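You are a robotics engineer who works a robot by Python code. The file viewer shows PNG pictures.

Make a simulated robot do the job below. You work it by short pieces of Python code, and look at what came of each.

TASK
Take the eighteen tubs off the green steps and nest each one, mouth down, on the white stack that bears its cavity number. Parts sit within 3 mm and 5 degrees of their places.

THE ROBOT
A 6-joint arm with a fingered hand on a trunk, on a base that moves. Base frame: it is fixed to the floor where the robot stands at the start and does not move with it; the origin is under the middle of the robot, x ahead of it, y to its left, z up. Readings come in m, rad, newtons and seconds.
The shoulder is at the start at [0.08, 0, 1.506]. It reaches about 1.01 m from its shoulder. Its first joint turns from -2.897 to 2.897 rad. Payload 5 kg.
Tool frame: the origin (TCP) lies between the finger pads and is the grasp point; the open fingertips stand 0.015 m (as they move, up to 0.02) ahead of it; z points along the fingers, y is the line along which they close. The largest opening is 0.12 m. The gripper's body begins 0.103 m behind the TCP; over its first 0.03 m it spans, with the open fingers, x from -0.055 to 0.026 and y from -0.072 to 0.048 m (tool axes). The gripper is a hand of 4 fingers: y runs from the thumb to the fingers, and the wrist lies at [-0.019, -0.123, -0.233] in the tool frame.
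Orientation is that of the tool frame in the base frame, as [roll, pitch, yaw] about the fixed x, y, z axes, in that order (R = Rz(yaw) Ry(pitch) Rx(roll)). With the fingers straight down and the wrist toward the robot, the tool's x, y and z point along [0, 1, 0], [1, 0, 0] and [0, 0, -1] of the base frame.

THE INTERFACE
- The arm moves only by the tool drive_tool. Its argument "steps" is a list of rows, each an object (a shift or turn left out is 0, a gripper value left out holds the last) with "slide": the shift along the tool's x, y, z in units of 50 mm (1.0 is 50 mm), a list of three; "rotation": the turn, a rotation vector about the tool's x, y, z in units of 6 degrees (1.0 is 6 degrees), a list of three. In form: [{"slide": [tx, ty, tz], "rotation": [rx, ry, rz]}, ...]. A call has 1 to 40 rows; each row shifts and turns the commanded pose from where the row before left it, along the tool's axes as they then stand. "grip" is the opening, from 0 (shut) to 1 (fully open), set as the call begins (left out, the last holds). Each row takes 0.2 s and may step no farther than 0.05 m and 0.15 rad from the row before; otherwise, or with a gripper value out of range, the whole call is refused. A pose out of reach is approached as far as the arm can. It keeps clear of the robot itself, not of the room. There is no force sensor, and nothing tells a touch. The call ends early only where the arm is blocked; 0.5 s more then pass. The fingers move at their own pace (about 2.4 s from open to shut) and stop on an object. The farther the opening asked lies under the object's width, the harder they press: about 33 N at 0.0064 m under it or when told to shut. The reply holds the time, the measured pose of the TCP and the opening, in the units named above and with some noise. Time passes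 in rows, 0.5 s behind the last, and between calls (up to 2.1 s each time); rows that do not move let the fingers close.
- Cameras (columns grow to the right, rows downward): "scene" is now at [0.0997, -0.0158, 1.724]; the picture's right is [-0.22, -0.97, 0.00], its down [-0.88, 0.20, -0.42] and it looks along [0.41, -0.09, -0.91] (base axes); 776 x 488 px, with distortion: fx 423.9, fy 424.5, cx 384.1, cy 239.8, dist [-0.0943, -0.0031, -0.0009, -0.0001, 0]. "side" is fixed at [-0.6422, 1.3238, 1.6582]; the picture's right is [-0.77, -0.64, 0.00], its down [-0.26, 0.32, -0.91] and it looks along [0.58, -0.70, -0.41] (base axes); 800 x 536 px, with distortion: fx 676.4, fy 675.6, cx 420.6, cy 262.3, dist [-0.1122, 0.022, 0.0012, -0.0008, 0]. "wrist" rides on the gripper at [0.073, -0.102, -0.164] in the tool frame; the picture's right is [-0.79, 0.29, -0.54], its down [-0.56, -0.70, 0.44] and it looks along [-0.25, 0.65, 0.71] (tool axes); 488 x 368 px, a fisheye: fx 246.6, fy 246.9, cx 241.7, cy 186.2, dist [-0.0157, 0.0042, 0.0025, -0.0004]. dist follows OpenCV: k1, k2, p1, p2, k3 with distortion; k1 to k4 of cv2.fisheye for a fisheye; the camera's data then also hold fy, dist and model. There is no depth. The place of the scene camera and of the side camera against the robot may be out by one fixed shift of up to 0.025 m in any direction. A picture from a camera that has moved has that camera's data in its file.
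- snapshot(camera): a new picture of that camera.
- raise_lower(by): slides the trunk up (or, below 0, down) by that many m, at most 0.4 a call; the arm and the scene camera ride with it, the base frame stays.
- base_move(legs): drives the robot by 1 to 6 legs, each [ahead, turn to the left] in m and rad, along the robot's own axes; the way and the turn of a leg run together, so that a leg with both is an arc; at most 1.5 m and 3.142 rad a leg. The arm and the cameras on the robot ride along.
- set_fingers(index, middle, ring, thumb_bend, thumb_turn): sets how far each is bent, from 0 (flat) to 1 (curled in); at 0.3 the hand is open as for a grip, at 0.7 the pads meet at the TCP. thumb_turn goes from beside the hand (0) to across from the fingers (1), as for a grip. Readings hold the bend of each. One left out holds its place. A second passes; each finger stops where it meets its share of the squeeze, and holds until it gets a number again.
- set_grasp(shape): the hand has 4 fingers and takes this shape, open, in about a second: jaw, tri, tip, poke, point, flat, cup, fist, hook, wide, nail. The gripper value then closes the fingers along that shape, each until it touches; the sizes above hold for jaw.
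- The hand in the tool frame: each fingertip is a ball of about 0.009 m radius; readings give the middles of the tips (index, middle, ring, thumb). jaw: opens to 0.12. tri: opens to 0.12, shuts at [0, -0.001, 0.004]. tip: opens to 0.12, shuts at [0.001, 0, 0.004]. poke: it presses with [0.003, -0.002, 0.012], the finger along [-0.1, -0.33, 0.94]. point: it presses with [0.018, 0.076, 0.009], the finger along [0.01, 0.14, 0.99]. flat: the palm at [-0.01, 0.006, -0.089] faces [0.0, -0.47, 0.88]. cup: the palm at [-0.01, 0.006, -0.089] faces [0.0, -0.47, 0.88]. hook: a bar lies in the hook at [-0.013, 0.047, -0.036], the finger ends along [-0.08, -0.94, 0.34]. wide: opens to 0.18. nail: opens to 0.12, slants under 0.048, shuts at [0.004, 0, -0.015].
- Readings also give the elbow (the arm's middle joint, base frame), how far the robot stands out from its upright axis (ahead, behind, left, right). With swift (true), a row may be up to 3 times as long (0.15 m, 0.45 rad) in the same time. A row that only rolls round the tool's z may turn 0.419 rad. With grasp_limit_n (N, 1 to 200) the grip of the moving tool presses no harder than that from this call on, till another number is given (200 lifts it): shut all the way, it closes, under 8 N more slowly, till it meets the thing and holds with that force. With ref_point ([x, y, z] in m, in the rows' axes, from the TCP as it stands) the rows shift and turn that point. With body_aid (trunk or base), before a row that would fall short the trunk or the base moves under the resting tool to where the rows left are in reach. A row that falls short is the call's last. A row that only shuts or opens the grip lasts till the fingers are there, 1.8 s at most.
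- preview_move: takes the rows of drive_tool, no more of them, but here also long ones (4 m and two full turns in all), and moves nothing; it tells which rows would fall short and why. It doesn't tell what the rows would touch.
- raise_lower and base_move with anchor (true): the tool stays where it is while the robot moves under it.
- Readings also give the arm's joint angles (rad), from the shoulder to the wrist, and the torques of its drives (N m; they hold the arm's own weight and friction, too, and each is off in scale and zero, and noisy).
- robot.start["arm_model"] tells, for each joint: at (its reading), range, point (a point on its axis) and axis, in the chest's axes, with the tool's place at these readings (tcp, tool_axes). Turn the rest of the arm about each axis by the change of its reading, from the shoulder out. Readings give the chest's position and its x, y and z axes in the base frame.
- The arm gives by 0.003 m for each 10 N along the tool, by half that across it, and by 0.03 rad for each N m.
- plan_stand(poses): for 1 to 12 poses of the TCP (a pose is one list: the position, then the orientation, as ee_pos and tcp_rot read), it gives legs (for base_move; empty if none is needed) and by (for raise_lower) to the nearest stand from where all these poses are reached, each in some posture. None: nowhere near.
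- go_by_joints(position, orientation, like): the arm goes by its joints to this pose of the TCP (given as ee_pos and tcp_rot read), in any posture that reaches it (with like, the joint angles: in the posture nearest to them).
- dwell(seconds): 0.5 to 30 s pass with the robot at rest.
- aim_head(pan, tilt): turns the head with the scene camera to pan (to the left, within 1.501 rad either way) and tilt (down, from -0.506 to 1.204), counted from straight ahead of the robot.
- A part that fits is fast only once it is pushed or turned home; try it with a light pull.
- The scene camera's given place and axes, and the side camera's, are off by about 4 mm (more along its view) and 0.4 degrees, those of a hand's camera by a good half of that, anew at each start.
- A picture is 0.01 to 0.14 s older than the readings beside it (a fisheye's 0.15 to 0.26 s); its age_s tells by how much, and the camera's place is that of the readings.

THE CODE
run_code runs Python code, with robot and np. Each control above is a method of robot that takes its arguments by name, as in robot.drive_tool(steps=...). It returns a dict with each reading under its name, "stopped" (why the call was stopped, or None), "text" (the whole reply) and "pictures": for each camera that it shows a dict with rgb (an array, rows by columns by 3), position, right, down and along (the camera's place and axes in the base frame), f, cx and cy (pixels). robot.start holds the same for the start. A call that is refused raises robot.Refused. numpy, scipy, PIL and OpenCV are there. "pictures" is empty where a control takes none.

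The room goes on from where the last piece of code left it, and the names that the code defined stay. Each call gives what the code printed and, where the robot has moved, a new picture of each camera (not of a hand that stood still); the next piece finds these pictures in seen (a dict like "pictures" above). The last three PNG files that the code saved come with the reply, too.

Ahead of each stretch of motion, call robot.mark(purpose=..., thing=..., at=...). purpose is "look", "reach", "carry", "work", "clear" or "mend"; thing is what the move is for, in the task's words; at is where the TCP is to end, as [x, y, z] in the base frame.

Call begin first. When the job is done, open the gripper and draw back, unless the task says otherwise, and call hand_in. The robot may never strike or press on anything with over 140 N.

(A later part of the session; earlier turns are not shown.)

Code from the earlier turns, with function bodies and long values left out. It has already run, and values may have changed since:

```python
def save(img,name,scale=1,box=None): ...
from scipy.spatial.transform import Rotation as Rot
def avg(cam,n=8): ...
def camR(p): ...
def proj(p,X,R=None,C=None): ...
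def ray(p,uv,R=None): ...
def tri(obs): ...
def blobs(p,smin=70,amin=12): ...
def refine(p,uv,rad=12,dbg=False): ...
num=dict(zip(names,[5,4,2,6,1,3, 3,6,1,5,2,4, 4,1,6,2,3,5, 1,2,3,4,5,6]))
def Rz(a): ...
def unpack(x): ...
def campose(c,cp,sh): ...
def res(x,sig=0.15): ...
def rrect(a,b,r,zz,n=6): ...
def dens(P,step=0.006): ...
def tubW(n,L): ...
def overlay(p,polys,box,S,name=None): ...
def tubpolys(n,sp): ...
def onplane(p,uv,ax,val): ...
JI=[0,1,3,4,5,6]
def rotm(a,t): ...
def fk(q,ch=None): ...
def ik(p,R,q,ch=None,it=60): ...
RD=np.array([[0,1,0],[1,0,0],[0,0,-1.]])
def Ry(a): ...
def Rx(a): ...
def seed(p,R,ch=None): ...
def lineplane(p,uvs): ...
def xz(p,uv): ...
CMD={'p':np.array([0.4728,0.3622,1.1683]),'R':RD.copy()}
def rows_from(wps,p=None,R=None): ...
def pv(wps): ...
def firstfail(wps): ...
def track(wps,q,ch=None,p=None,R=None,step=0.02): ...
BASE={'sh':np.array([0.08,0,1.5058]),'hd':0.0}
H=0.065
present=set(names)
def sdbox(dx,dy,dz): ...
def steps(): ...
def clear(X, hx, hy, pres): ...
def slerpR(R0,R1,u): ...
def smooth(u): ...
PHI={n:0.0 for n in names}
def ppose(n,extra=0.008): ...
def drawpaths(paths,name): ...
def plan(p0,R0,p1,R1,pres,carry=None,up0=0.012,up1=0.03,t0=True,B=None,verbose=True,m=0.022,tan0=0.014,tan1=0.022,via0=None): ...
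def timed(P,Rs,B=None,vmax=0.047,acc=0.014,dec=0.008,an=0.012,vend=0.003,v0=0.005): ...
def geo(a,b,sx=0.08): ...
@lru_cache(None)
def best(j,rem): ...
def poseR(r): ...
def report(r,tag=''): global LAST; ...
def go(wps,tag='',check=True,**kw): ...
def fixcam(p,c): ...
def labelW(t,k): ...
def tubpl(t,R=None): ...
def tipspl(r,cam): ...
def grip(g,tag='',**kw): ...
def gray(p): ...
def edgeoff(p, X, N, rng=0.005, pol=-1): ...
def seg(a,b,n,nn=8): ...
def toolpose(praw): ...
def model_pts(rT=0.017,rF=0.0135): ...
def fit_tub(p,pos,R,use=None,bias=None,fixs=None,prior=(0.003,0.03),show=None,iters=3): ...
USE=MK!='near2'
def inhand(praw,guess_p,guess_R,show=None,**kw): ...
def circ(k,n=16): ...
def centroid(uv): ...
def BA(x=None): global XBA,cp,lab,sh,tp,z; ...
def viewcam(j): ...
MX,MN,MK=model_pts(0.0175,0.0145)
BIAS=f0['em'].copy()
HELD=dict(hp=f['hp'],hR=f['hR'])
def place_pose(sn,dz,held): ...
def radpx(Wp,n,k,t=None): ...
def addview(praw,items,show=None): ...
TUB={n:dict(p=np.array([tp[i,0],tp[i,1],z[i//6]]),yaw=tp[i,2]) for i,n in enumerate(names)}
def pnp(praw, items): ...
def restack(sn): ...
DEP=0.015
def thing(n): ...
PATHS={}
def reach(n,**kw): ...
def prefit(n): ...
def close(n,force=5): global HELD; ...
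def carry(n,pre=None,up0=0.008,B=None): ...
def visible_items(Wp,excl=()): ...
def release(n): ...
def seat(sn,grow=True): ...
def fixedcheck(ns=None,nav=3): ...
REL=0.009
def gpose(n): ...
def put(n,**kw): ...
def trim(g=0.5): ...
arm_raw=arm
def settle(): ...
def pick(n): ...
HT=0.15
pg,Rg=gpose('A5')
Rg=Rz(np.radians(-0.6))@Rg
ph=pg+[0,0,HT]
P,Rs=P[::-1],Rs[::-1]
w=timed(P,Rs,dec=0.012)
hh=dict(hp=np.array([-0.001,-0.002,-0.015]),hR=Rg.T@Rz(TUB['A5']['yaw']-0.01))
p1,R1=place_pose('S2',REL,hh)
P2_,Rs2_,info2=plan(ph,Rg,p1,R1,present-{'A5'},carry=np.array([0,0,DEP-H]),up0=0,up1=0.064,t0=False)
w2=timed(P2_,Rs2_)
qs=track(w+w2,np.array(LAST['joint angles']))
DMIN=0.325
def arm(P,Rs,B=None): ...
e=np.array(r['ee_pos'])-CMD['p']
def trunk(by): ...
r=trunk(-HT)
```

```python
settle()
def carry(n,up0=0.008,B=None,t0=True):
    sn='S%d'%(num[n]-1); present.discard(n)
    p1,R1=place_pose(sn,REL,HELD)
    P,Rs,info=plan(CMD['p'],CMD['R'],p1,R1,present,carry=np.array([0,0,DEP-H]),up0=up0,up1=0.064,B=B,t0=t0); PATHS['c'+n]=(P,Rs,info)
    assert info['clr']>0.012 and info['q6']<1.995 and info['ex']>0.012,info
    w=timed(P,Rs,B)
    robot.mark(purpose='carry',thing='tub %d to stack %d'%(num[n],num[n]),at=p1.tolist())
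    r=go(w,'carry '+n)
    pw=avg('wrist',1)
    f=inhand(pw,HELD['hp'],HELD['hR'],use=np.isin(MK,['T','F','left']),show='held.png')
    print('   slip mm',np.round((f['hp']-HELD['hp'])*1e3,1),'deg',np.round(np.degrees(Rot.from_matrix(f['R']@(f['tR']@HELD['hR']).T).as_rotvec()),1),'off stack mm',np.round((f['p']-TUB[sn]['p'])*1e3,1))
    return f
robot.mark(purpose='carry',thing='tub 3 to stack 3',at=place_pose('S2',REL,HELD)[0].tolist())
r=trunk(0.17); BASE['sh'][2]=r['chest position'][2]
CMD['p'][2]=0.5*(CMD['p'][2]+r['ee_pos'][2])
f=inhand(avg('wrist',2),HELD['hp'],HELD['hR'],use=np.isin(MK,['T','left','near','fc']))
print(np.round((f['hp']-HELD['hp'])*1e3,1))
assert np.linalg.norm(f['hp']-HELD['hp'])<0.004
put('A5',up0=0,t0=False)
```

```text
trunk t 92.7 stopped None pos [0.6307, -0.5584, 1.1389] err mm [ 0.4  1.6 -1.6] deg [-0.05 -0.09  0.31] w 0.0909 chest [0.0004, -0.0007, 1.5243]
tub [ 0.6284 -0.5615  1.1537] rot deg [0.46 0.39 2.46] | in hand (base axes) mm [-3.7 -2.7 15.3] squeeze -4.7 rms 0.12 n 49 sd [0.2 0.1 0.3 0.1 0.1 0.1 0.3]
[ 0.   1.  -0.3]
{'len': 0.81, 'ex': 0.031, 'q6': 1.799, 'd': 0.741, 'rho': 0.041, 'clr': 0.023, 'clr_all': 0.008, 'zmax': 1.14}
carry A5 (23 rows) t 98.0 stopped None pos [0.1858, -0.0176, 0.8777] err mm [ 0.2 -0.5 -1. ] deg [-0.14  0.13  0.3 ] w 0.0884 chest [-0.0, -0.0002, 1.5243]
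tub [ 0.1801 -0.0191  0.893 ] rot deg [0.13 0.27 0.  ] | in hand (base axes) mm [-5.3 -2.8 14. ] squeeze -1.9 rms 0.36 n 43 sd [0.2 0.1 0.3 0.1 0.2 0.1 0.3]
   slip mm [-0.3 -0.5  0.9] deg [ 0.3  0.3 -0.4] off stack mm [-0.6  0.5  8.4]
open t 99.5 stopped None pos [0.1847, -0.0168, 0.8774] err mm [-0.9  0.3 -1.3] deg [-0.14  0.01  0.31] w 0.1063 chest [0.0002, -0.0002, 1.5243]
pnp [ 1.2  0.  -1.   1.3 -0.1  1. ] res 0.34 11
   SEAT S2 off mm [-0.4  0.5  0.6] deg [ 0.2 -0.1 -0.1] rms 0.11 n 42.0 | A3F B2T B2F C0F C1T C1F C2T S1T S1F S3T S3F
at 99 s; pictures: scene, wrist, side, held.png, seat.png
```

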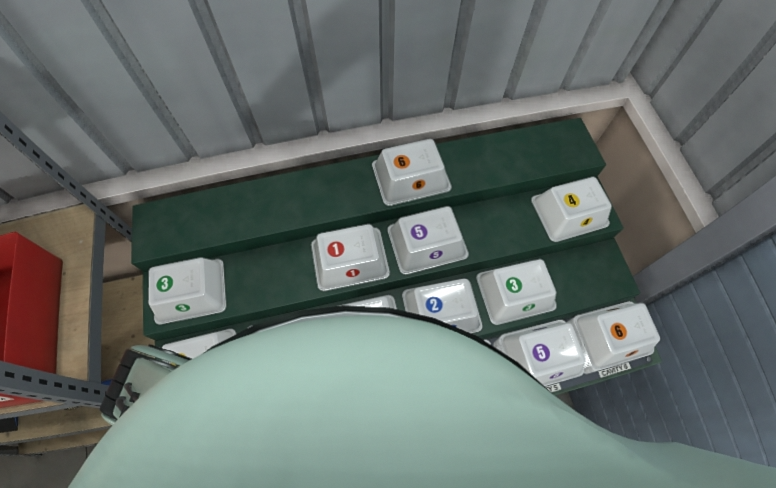

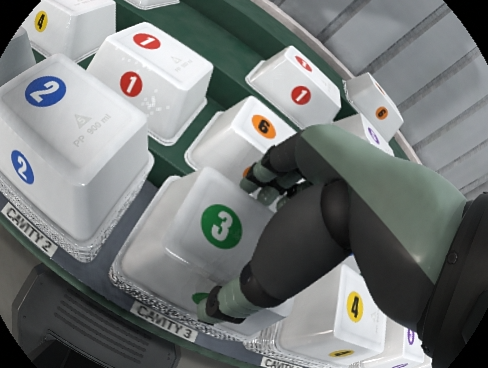

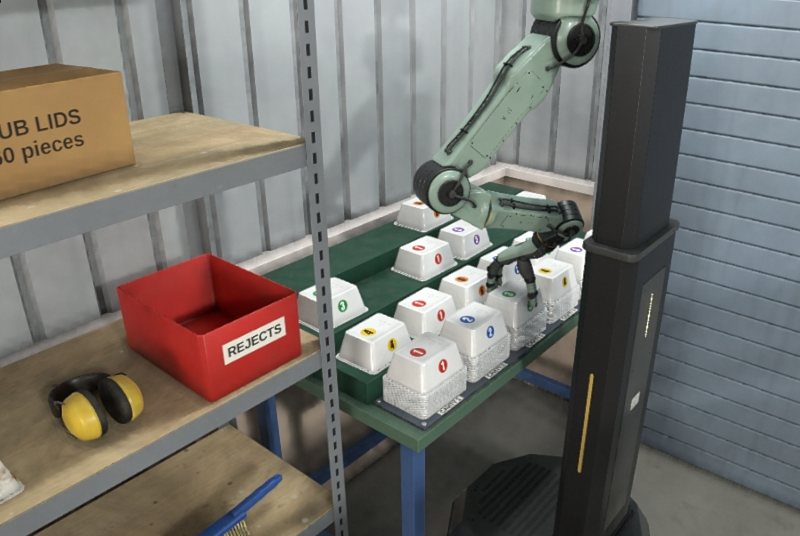

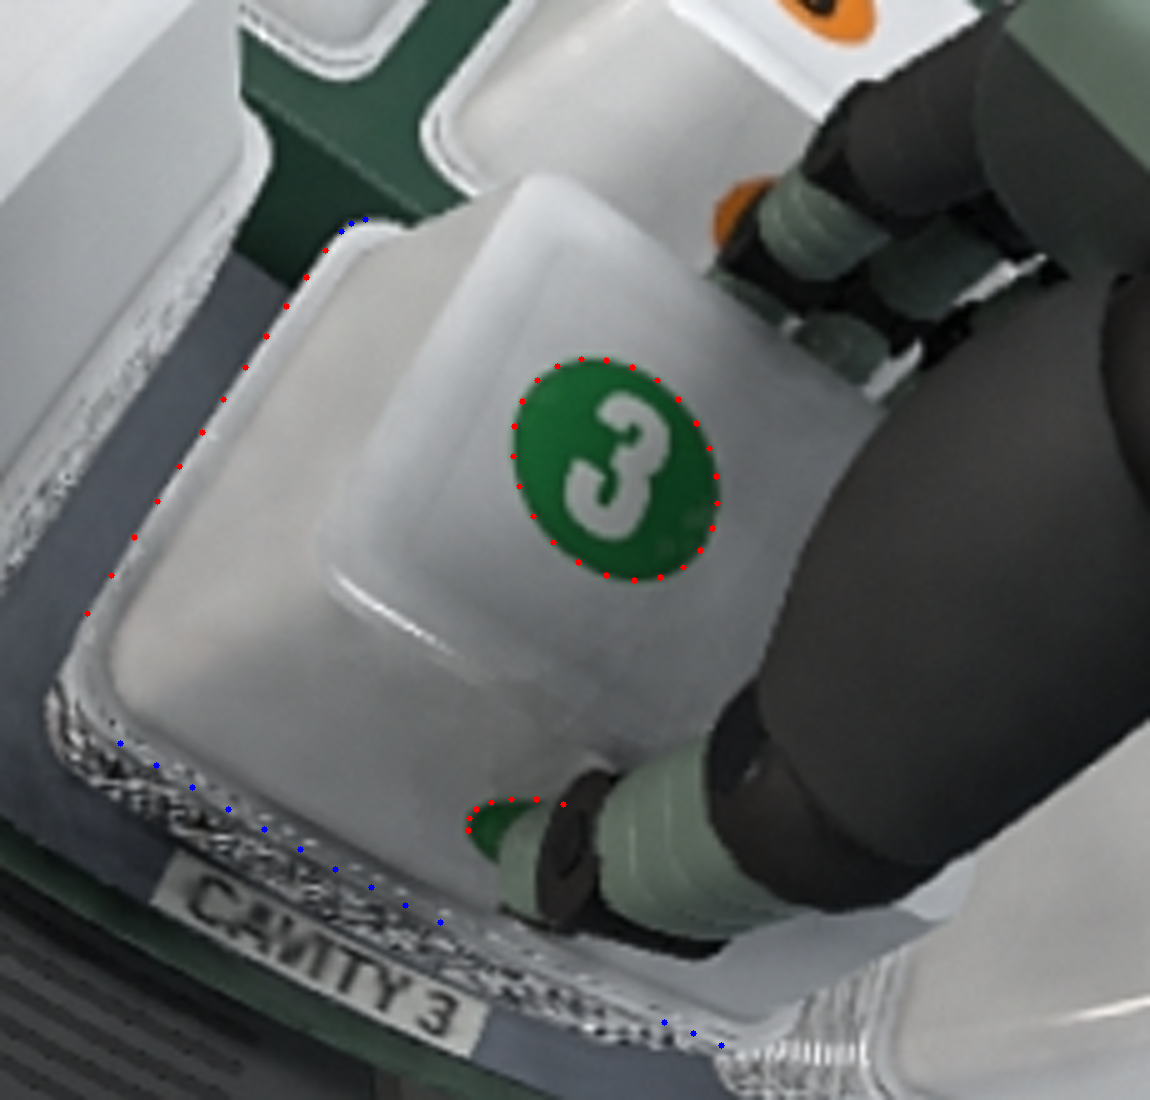

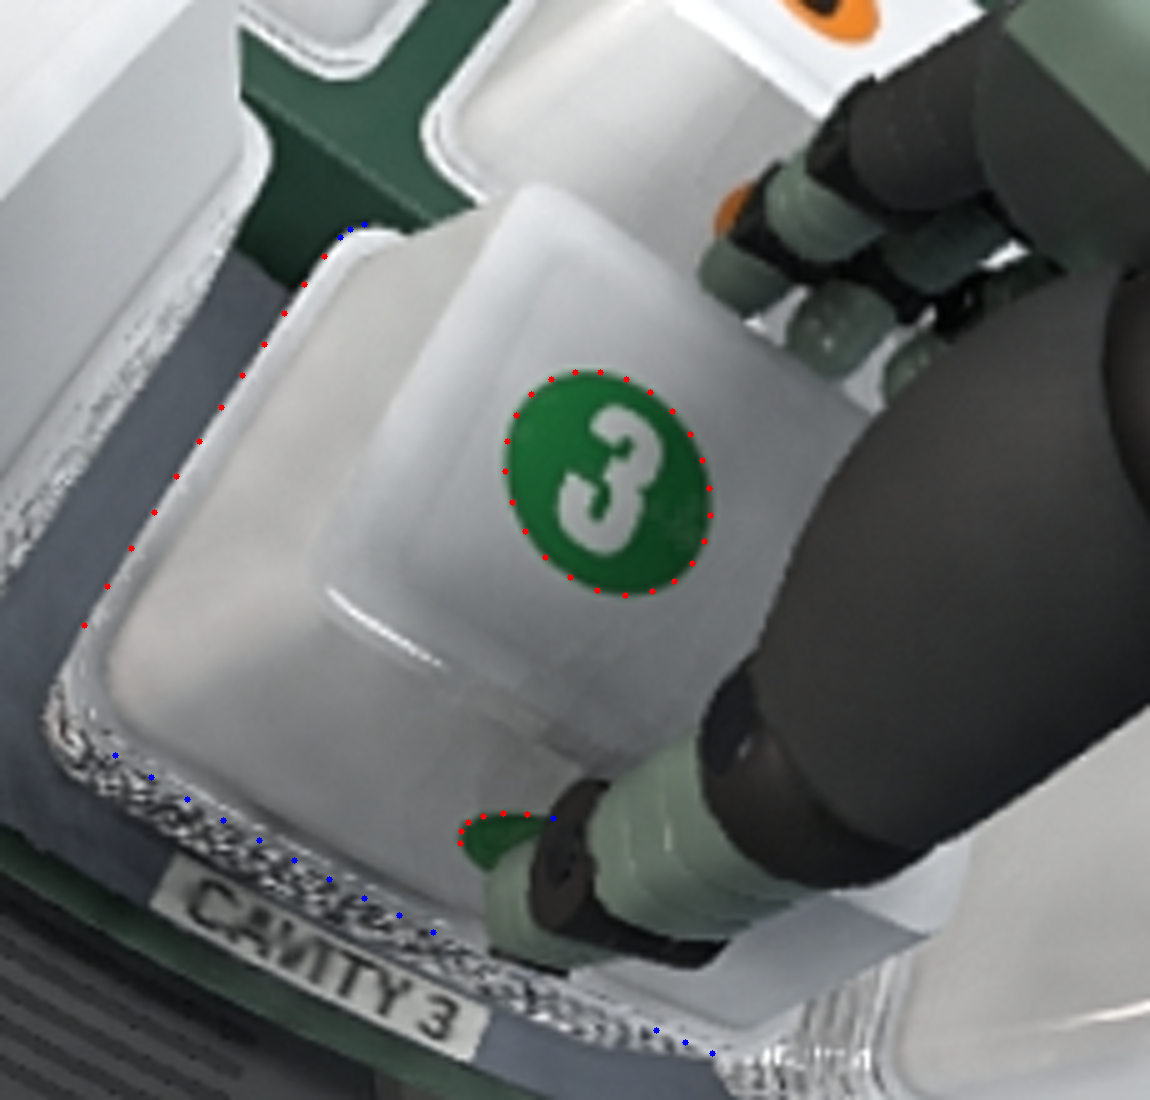

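```python
def reach(n,**kw):
    p1,R1=gpose(n)
    P,Rs,info=plan(CMD['p'],CMD['R'],p1,R1,present,up0=0.018,up1=0.028,tan0=0.018,tan1=0.025,**kw); PATHS['r'+n]=(P,Rs,info)
    assert info['clr_all']>0.001 and info['q6']<1.995 and info['ex']>0.012,info
    w=timed(P,Rs)
    robot.mark(purpose='reach',thing=thing(n),at=p1.tolist())
    return go(w,'reach '+n)
def pick(n):
    r=reach(n); assert r['stopped'] is None
    assert np.abs(np.array(r['ee_pos'])-CMD['p']).max()<0.004
    f=close(n); assert 0.086<HELD['w']<0.098 and f['rms']<0.6 and abs(f['p'][2]-TUB[n]['p'][2])<0.003
    settle()
trim(0.3)
pick('B2'); put('B2'); trim(0.3)
PHI['B0']=8; PHI['C4']=8
pick('B0')
```

```text
{'len': 0.543, 'ex': 0.023, 'q6': 1.709, 'd': 0.442, 'rho': 0.041, 'clr': 0.029, 'clr_all': 0.007, 'zmax': 1.012}
reach B2 (19 rows) t 103.9 stopped None pos [0.481, -0.0187, 0.9198] err mm [ 1.6  1.2 -0.6] deg [ 0.17 -0.21 -0.14] w 0.1055 chest [0.0004, -0.0003, 1.5243]
close B2 t 105.0 stopped None pos [0.4808, -0.0187, 0.9201] err mm [ 1.4  1.2 -0.3] deg [ 0.17 -0.21 -0.14] w 0.0924 chest [0.0002, -0.0003, 1.5243]
   tips [[0.0081, 0.0543, 0.0037], [-0.0141, 0.051, 0.0056], [-0.0359, 0.0508, -0.0006], [0.0005, -0.0605, 0.0024]]
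tub [ 0.4748 -0.0203  0.9355] rot deg [ 0.09  0.21 -1.44] | in hand (base axes) mm [-5.8 -1.5 14.9] squeeze -1.2 rms 0.13 n 56 sd [0.2 0.1 0.3 0.1 0.1 0.1 0.2]
{'len': 0.63, 'ex': 0.019, 'q6': 1.855, 'd': 0.471, 'rho': 0.231, 'clr': 0.022, 'clr_all': 0.008, 'zmax': 1.017}
carry B2 (20 rows) t 109.7 stopped None pos [0.1854, 0.3427, 0.8848] err mm [0.2 0.8 1.5] deg [-0.21 -0.31  0.03] w 0.0869 chest [0.0001, -0.0002, 1.5243]
tub [0.1794 0.3407 0.898 ] rot deg [ 0.16  0.24 -0.09] | in hand (base axes) mm [-5.2 -1.7 13.7] squeeze -3.2 rms 0.11 n 43 sd [0.2 0.1 0.3 0.1 0.2 0.1 0.3]
   slip mm [-0.1  0.2  0.8] deg [ 0.4  0.5 -0.2] off stack mm [-0.4  0.4  9.2]
open t 111.0 stopped None pos [0.1856, 0.3427, 0.8844] err mm [0.4 0.8 1.1] deg [-0.11 -0.08  0.03] w 0.1039 chest [0.0002, -0.0002, 1.5243]
pnp [ 1.9 -0.1 -0.4 -0.5  0.6  0.8] res 0.01 3
   SEAT S0 off mm [ 0.5 -0.5 -0.3] deg [ 0.2 -0.1 -0. ] rms 0.12 n 43.0 | B0F C0T S1T
{'len': 0.372, 'ex': 0.076, 'q6': 1.744, 'd': 0.531, 'rho': 0.319, 'clr': 0.022, 'clr_all': 0.007, 'zmax': 0.974}
reach B0 (14 rows) t 114.1 stopped None pos [0.4789, 0.3435, 0.9213] err mm [-0.5  1.1  0.9] deg [0.02 0.03 0.03] w 0.1036 chest [0.0001, -0.0002, 1.5243]
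close B0 t 115.4 stopped None pos [0.4792, 0.3436, 0.9218] err mm [-0.2  1.2  1.4] deg [ 0.02 -0.03  0.08] w 0.0892 chest [0.0002, -0.0002, 1.5243]
   tips [[0.0071, 0.0546, 0.0052], [-0.0151, 0.0549, 0.005], [-0.0362, 0.0542, -0.0002], [0.001, -0.0524, 0.0029]]
tub [0.4784 0.3428 0.9349] rot deg [ 0.26  0.38 -1.82] | in hand (base axes) mm [-0.7 -1.  13.5] squeeze -3.2 rms 0.12 n 56 sd [0.2 0.1 0.3 0.1 0.1 0.1 0.3]
at 115 s; pictures: scene, wrist, side, seat.png, held.png
```

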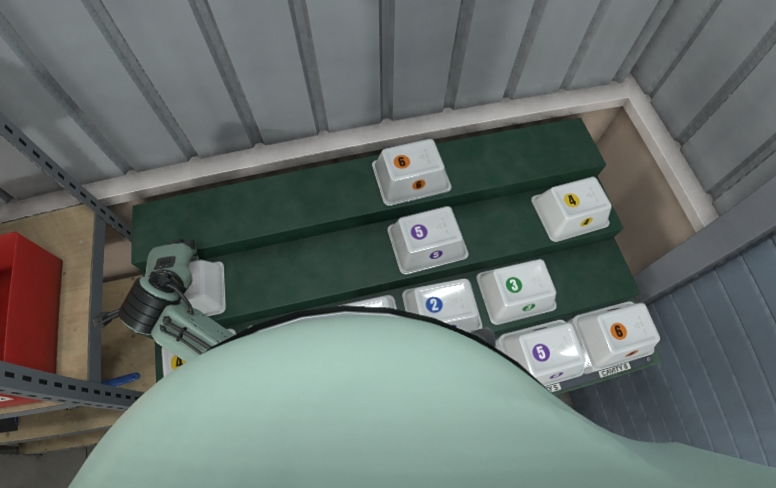

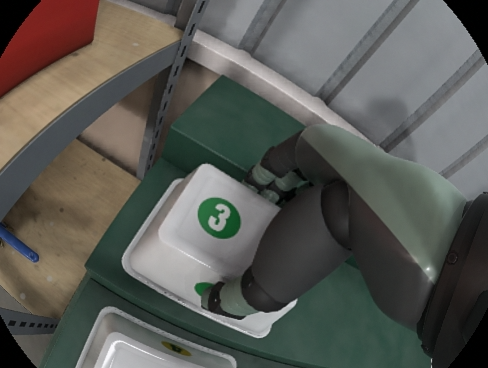

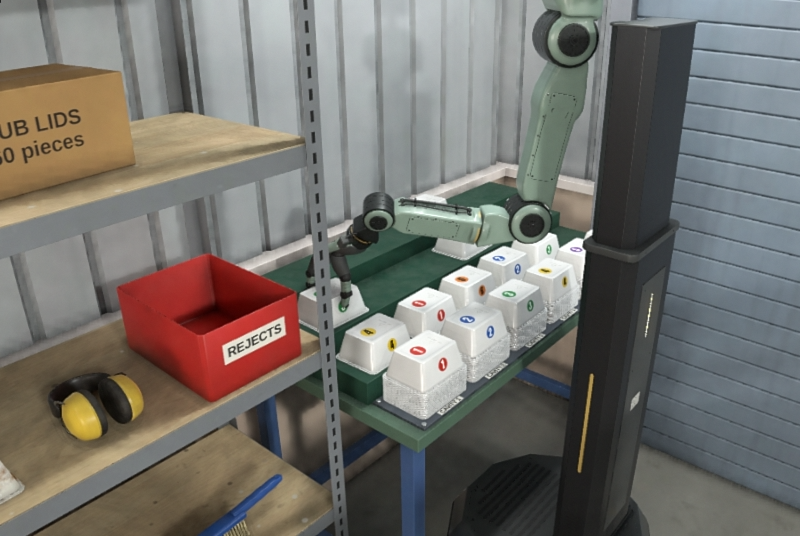

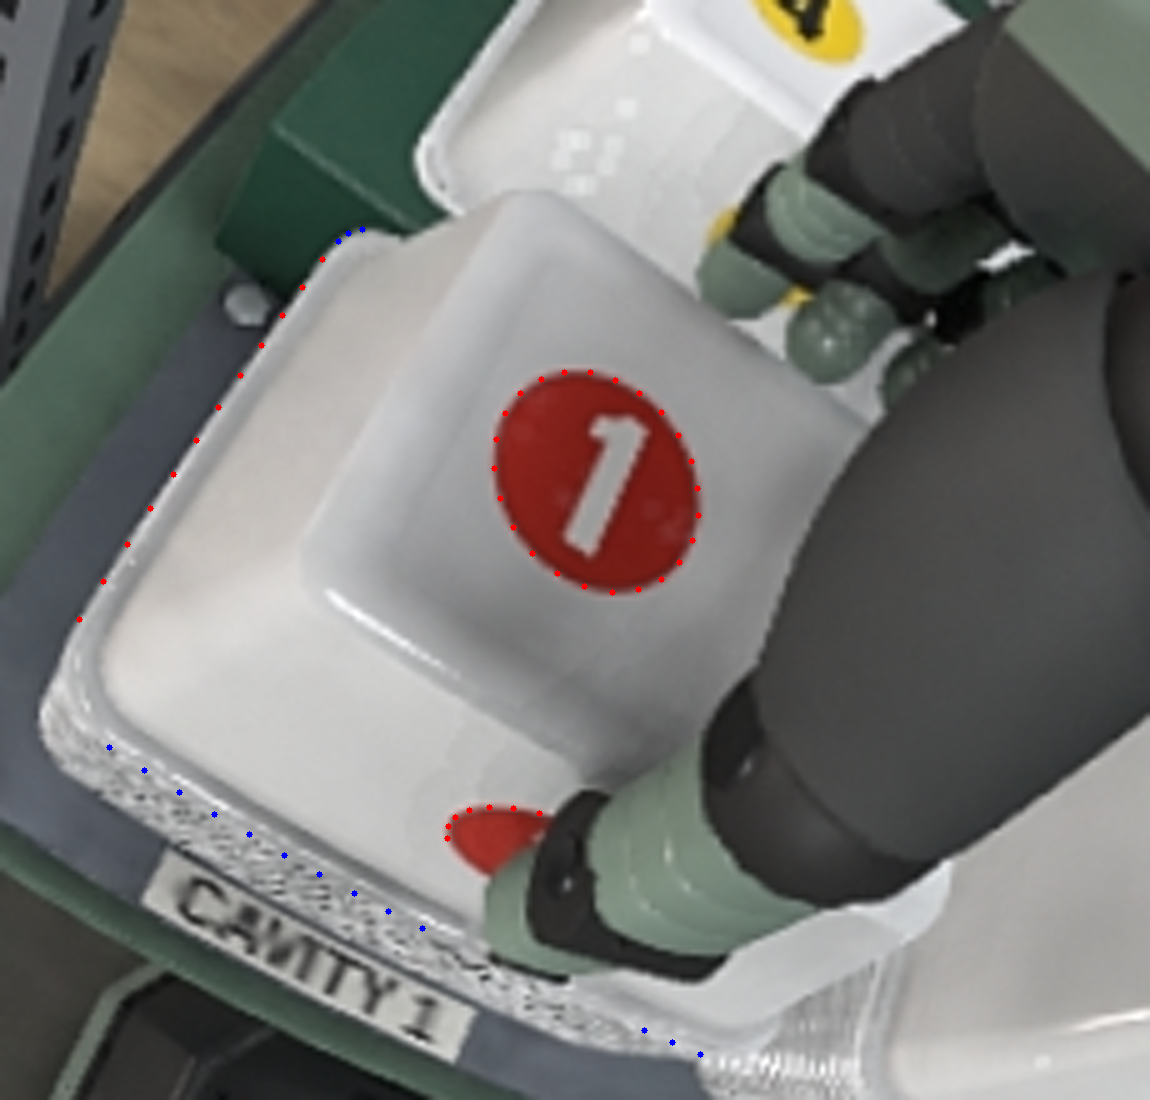

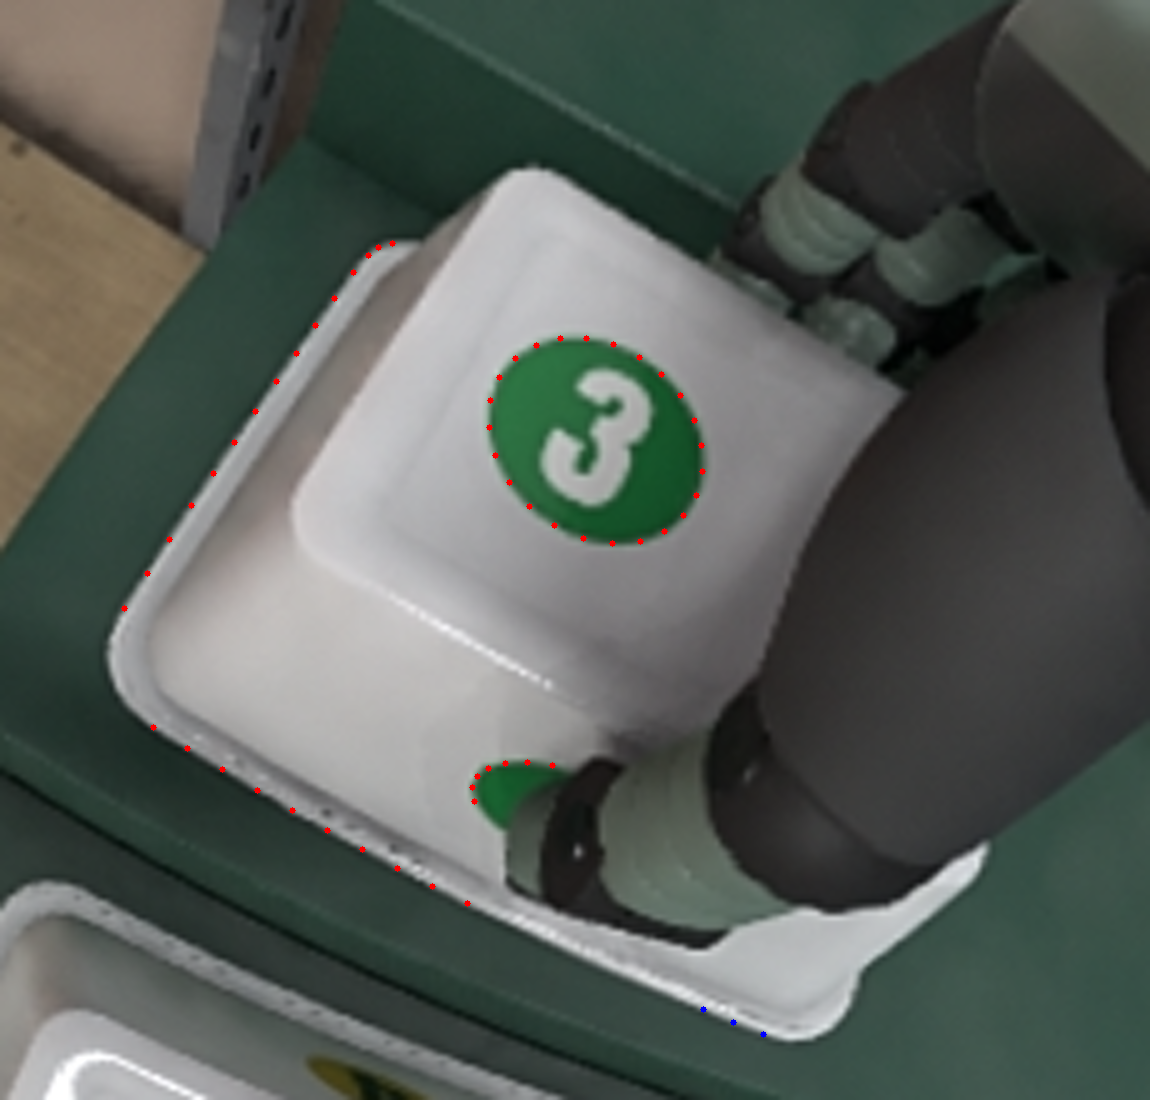

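```python
def gpose(n):
    t=TUB[n]; p=t['p']+[-0.001,-0.0008,-DEP]
    if n[0] in 'BC':
        xr=steps()['ABC'.index(n[0])-1][0]; p[0]=min(p[0],xr-0.0745)
    return p,Rz(t['yaw']+np.radians(0.8))@Rx(np.radians(PHI[n]))@RD
put('B0'); trim(0.3)
pick('B3'); put('B3'); trim(0.3)
```

```text
{'len': 0.864, 'ex': 0.032, 'q6': 1.888, 'd': 0.544, 'rho': 0.077, 'clr': 0.025, 'clr_all': 0.008, 'zmax': 1.01}
carry B0 (25 rows) t 121.0 stopped None pos [0.1817, -0.0172, 0.8852] err mm [0.6 1.5 0.5] deg [ 0.1  -0.    0.17] w 0.0866 chest [-0.0001, -0.0004, 1.5243]
tub [ 0.1806 -0.0176  0.8982] rot deg [0.21 0.31 0.04] | in hand (base axes) mm [-1.6 -1.3 12.6] squeeze -3.3 rms 0.09 n 43 sd [0.2 0.1 0.3 0.1 0.2 0.1 0.3]
   slip mm [-0.4 -1.2  0.5] deg [ 0.2  0.4 -0.1] off stack mm [-0.1  2.   9.3]
open t 122.5 stopped None pos [0.182, -0.0168, 0.8851] err mm [0.9 1.9 0.4] deg [0.26 0.12 0.12] w 0.1031 chest [0.0002, -0.0002, 1.5243]
pnp [ 1.1 -0.9  0.6  1.5  4.7 -0.6] res 0.17 8
   SEAT S2 off mm [-0.2  0.1  0.4] deg [ 0.3 -0.  -0.1] rms 0.1 n 43.0 | A3F C0T C0F C1T C1F C2T S1T S1F
{'len': 0.453, 'ex': 0.034, 'q6': 1.785, 'd': 0.495, 'rho': 0.077, 'clr': 0.022, 'clr_all': 0.012, 'zmax': 0.972}
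reach B3 (16 rows) t 126.0 stopped None pos [0.4775, -0.1996, 0.9204] err mm [-0.9  0.8  0. ] deg [0.28 0.11 0.21] w 0.103 chest [0.0003, -0.0005, 1.5243]
close B3 t 127.1 stopped None pos [0.4773, -0.1995, 0.9209] err mm [-1.1  0.9  0.5] deg [ 0.29 -0.02  0.21] w 0.0906 chest [0.0001, -0.0004, 1.5243]
   tips [[0.0077, 0.0526, 0.0056], [-0.0147, 0.0536, 0.0046], [-0.0345, 0.0513, -0.0005], [-0.0004, -0.0568, 0.0033]]
tub [ 0.4747 -0.2006  0.9357] rot deg [0.01 0.15 2.36] | in hand (base axes) mm [-4.2 -0.9 15.2] squeeze -2.3 rms 0.13 n 56 sd [0.2 0.1 0.3 0.1 0.1 0.1 0.2]
{'len': 0.447, 'ex': 0.077, 'q6': 1.879, 'd': 0.527, 'rho': 0.336, 'clr': 0.035, 'clr_all': 0.008, 'zmax': 0.986}
carry B3 (15 rows) t 130.6 stopped None pos [0.1846, -0.3781, 0.887] err mm [-0.3  0.4 -0.2] deg [ 0.18 -0.2   0.03] w 0.0893 chest [-0.0009, -0.0005, 1.5243]
tub [ 0.1802 -0.3793  0.899 ] rot deg [ 0.25  0.46 -0.04] | in hand (base axes) mm [-4.4 -2.  13.3] squeeze -1.1 rms 0.13 n 43 sd [0.2 0.1 0.3 0.1 0.2 0.1 0.3]
   slip mm [-1.3 -0.4  1.5] deg [ 0.1  0.7 -0.1] off stack mm [-0.9 -0.2  5.9]
open t 131.9 stopped None pos [0.1865, -0.3781, 0.887] err mm [ 1.6  0.4 -0.2] deg [ 0.12 -0.2   0.03] w 0.1069 chest [-0.0005, -0.0005, 1.5243]
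pnp [ 1.4  1.5 -0.   0.4  3.7 -1.3] res 0.25 8
   SEAT S4 off mm [ 0.1  0.3 -0.1] deg [ 0.3  0.  -0.2] rms 0.1 n 43.0 | B5T C2F C3T C3F C4T S3T S3F S5T
at 132 s; pictures: scene, wrist, side, held.png, seat.png
```

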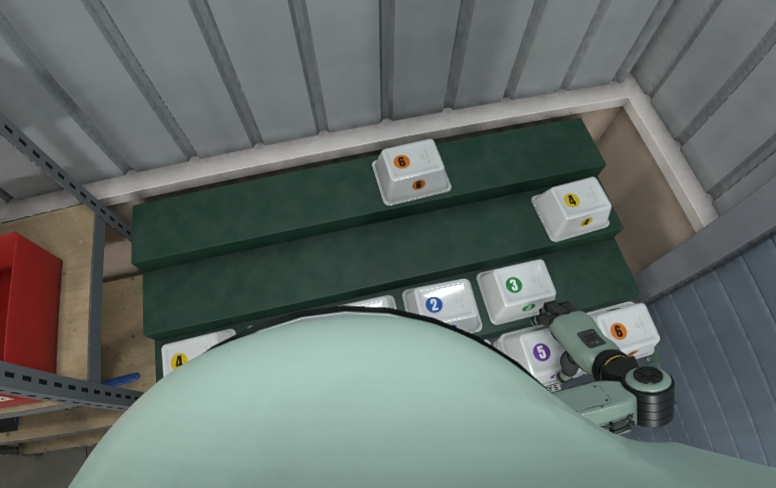

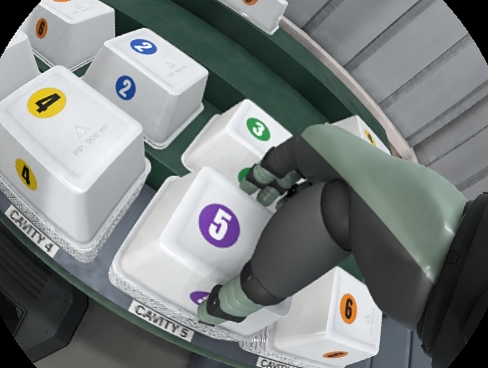

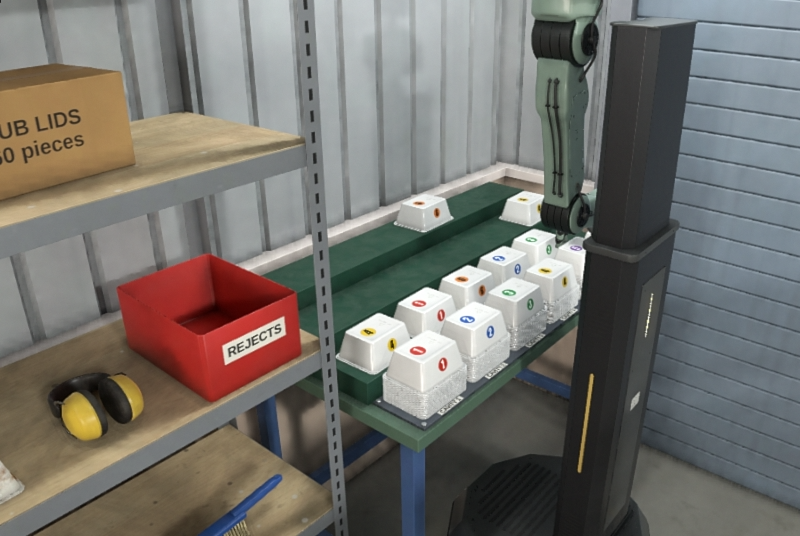

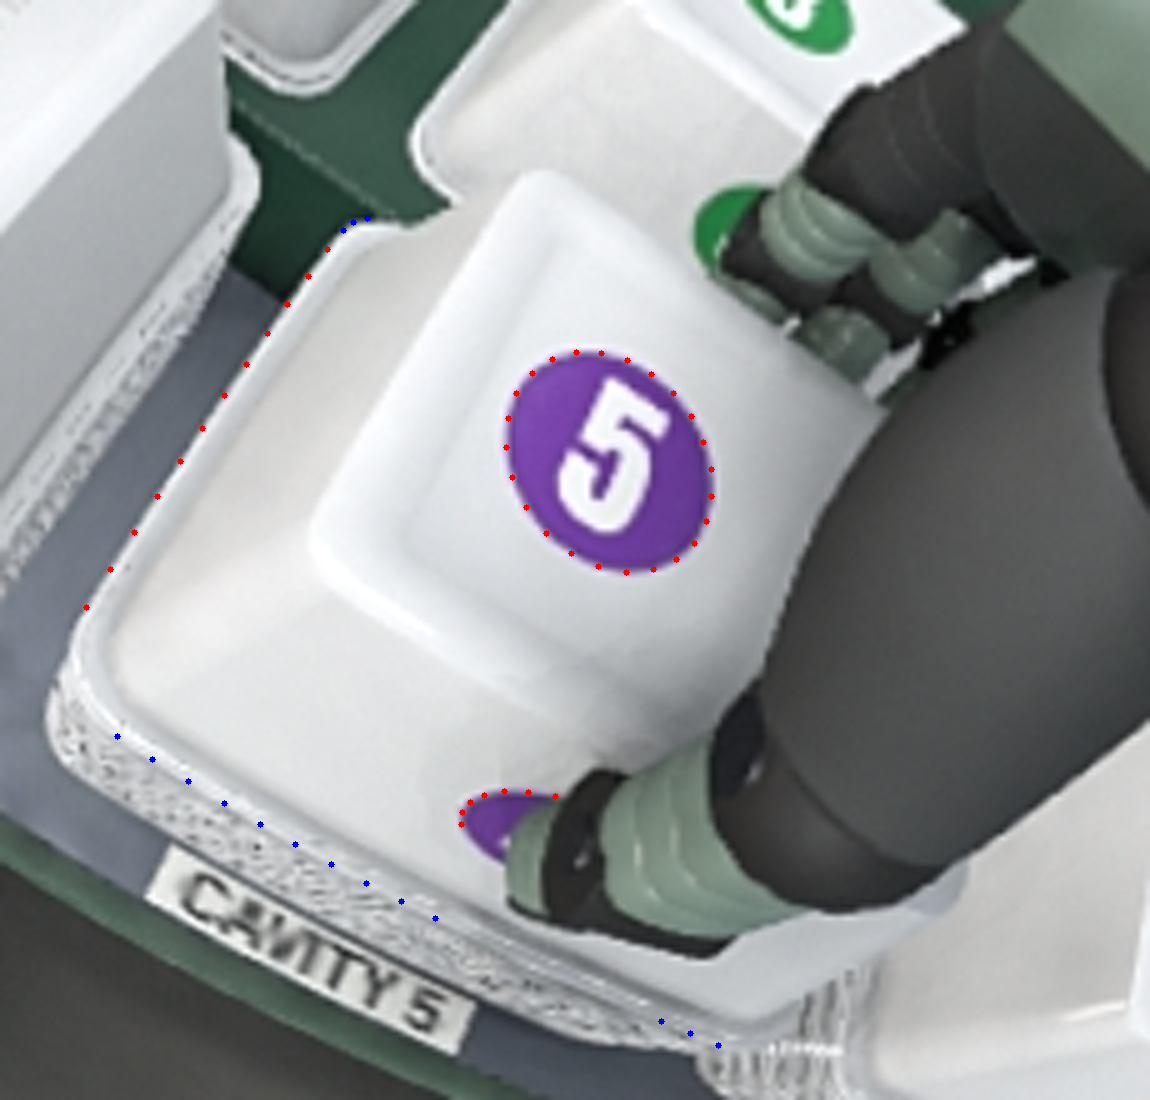

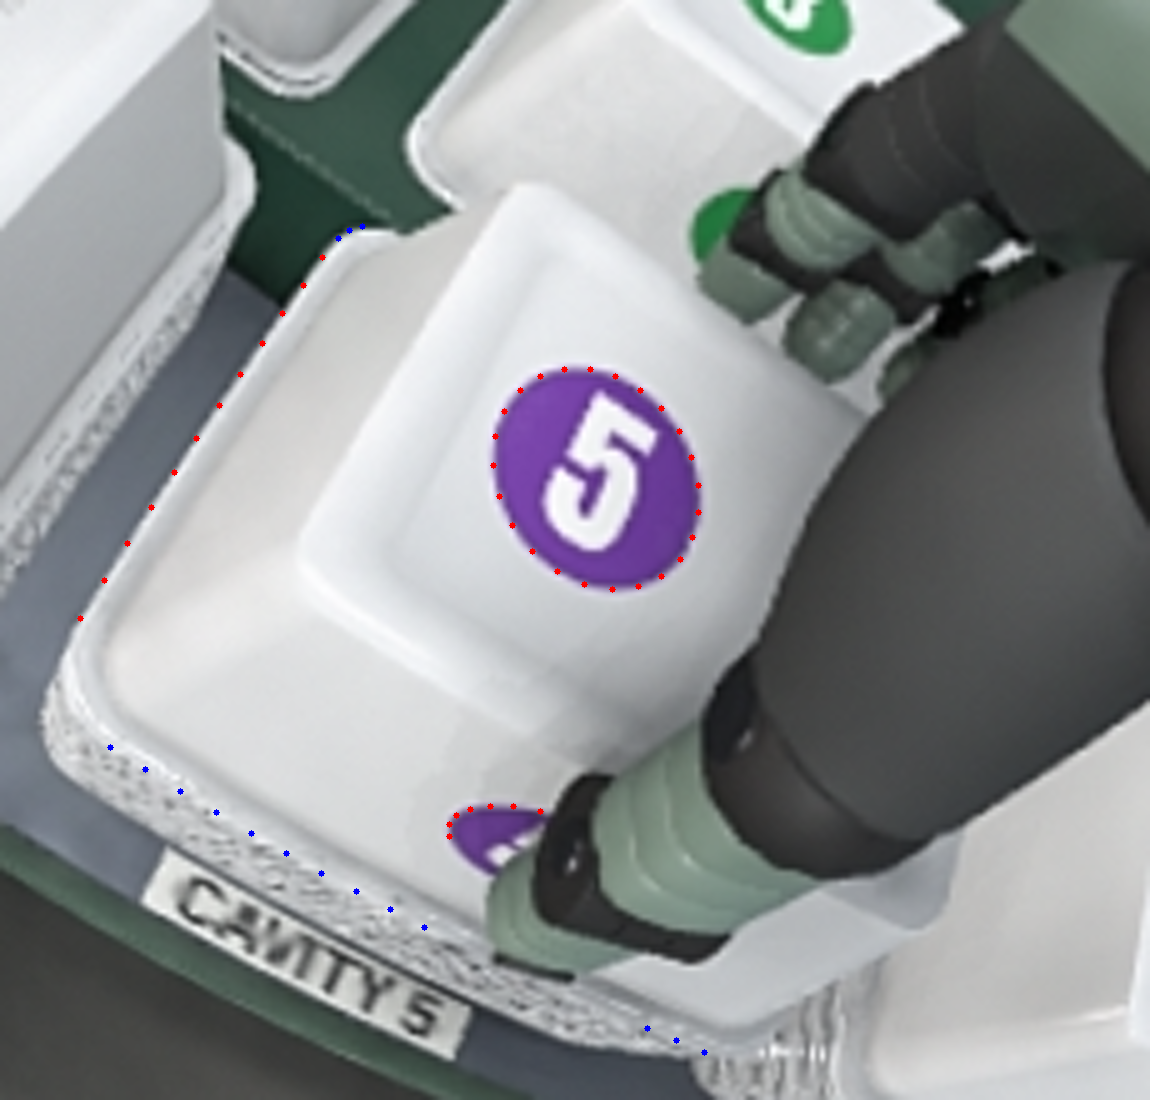

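```python
REL=0.0095
pick('C4'); put('C4'); trim(0.3)
pick('A3'); put('A3'); trim(0.3)
o=fixedcheck(None,2)
```

```text
{'len': 0.224, 'ex': 0.077, 'q6': 1.774, 'd': 0.601, 'rho': 0.401, 'clr': 0.025, 'clr_all': 0.008, 'zmax': 0.939}
reach C4 (11 rows) t 134.6 stopped None pos [0.3295, -0.3767, 0.8704] err mm [-0.6  0.6  0.5] deg [ 0.03 -0.32  0.1 ] w 0.1058 chest [-0.0009, -0.0003, 1.5243]
close C4 t 135.7 stopped None pos [0.3305, -0.3749, 0.8699] err mm [0.4 2.4 0. ] deg [ 0.19 -0.03  0.08] w 0.0962 chest [-0.0004, -0.0005, 1.5243]
   tips [[0.0069, 0.0526, 0.0051], [-0.0147, 0.056, 0.0049], [-0.0354, 0.0522, -0.0001], [0.0, -0.0599, 0.0044]]
tub [ 0.3241 -0.3779  0.886 ] rot deg [ 0.05 -3.76 -1.23] | in hand (base axes) mm [-6.1 -1.7 16.2] squeeze -7.3 rms 0.86 n 52 sd [0.3 0.1 0.5 0.1 0.1 0.1 0.5]
Traceback (most recent call last):
  File "code38", line 3, in <module>
    pick('C4'); put('C4'); trim(0.3)
    ~~~~^^^^^^
  File "code36", line 12, in pick
    f=close(n); assert 0.086<HELD['w']<0.098 and f['rms']<0.6 and abs(f['p'][2]-TUB[n]['p'][2])<0.003
                       ^^^^^^^^^^^^^^^^^^^^^^^^^^^^^^^^^^^^^^^^^^^^^^^^^^^^^^^^^^^^^^^^^^^^^^^^^^^^^^
AssertionError
at 136 s; pictures: scene, wrist, side, held.png
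```

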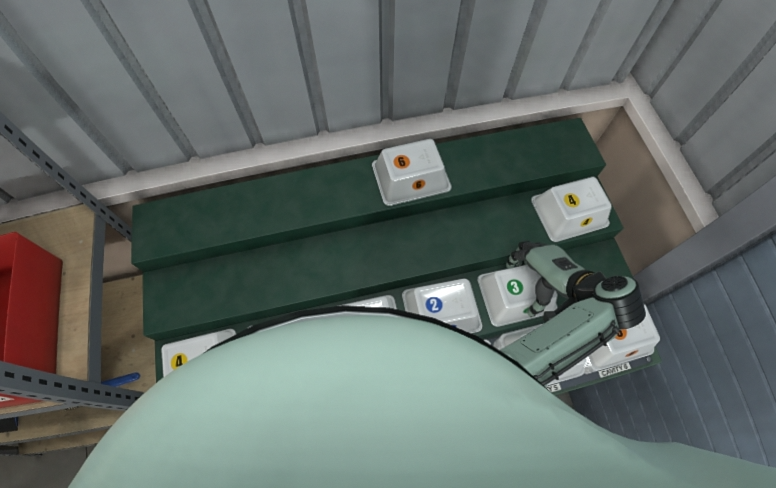

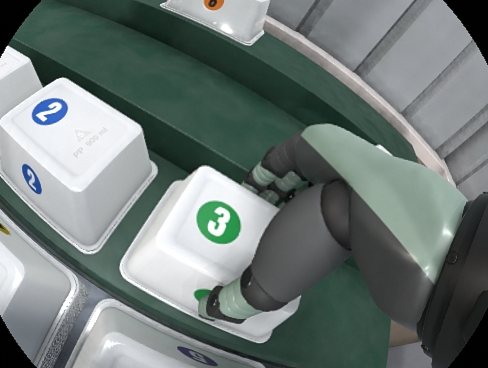

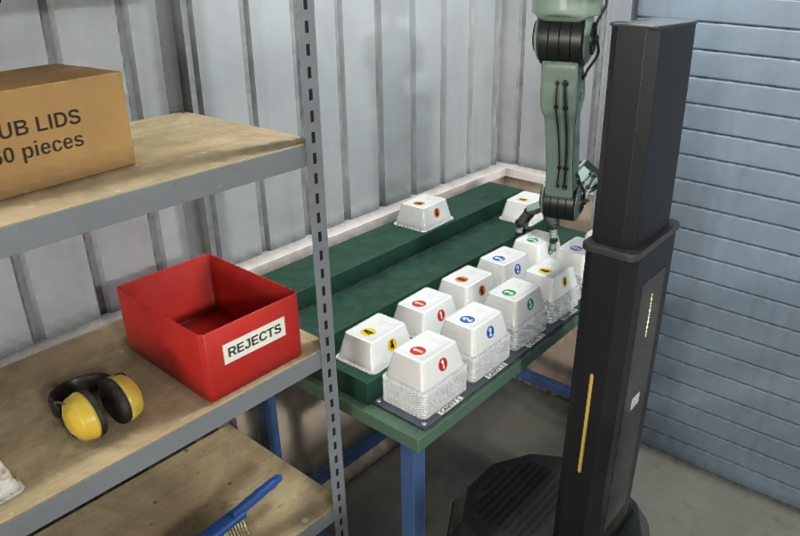

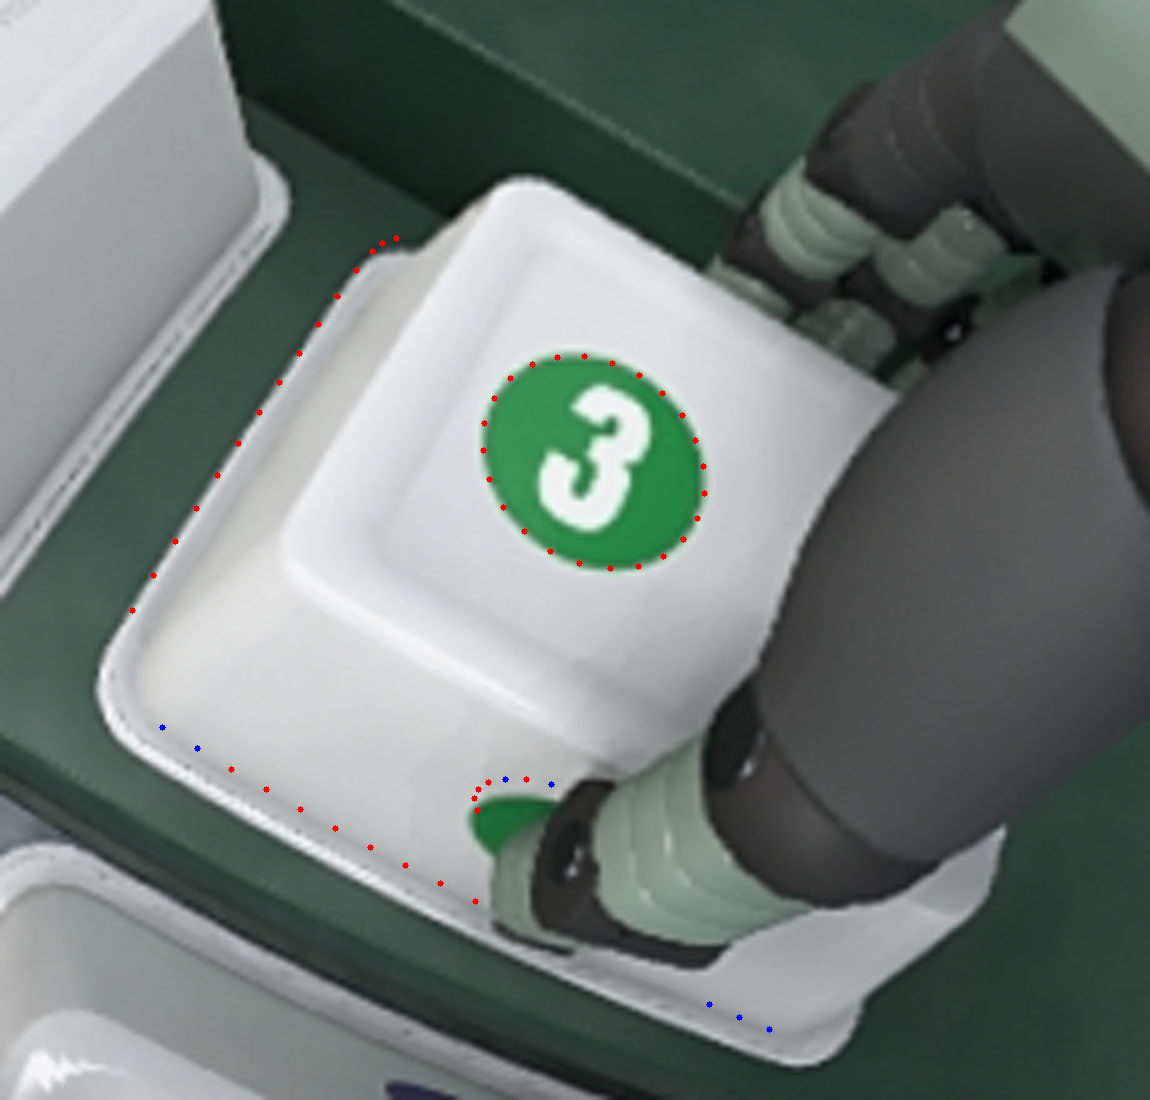

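```python
def measure_held(n):
    global HELD
    pw=avg('wrist',2); t=TUB[n]; tp_,tR=toolpose(pw); Wp=fixcam(pw,'wrist')
    best=None
    for dx in (0,-0.003,-0.006,-0.009):
        f=fit_tub(Wp,t['p']+[dx,0,0],Rz(t['yaw']-0.008),USE,BIAS)
        sc=f['rms']+0.05*(USE.sum()-f['wt'].sum())
        if best is None or sc<best[0]: best=(sc,f)
    f=best[1]; f=inhand(pw,tR.T@(f['p']-tp_),tR.T@Rz(Rot.from_matrix(f['R']).as_rotvec()[2]),show='held.png')
    HELD=dict(hp=f['hp'],hR=f['hR'],n=n,f=f,w=LAST['grip_width']); return f
def close(n,force=5):
    grip(0,'close '+n,grasp_limit_n=force); return measure_held(n)
f=measure_held('C4')
```

```text
tub [ 0.3249 -0.378   0.8851] rot deg [ 0.21  0.21 -0.79] | in hand (base axes) mm [-5.3 -1.8 15.4] squeeze -0.7 rms 0.13 n 56 sd [0.2 0.1 0.3 0.1 0.1 0.1 0.3]
at 136 s; pictures: held.png
```

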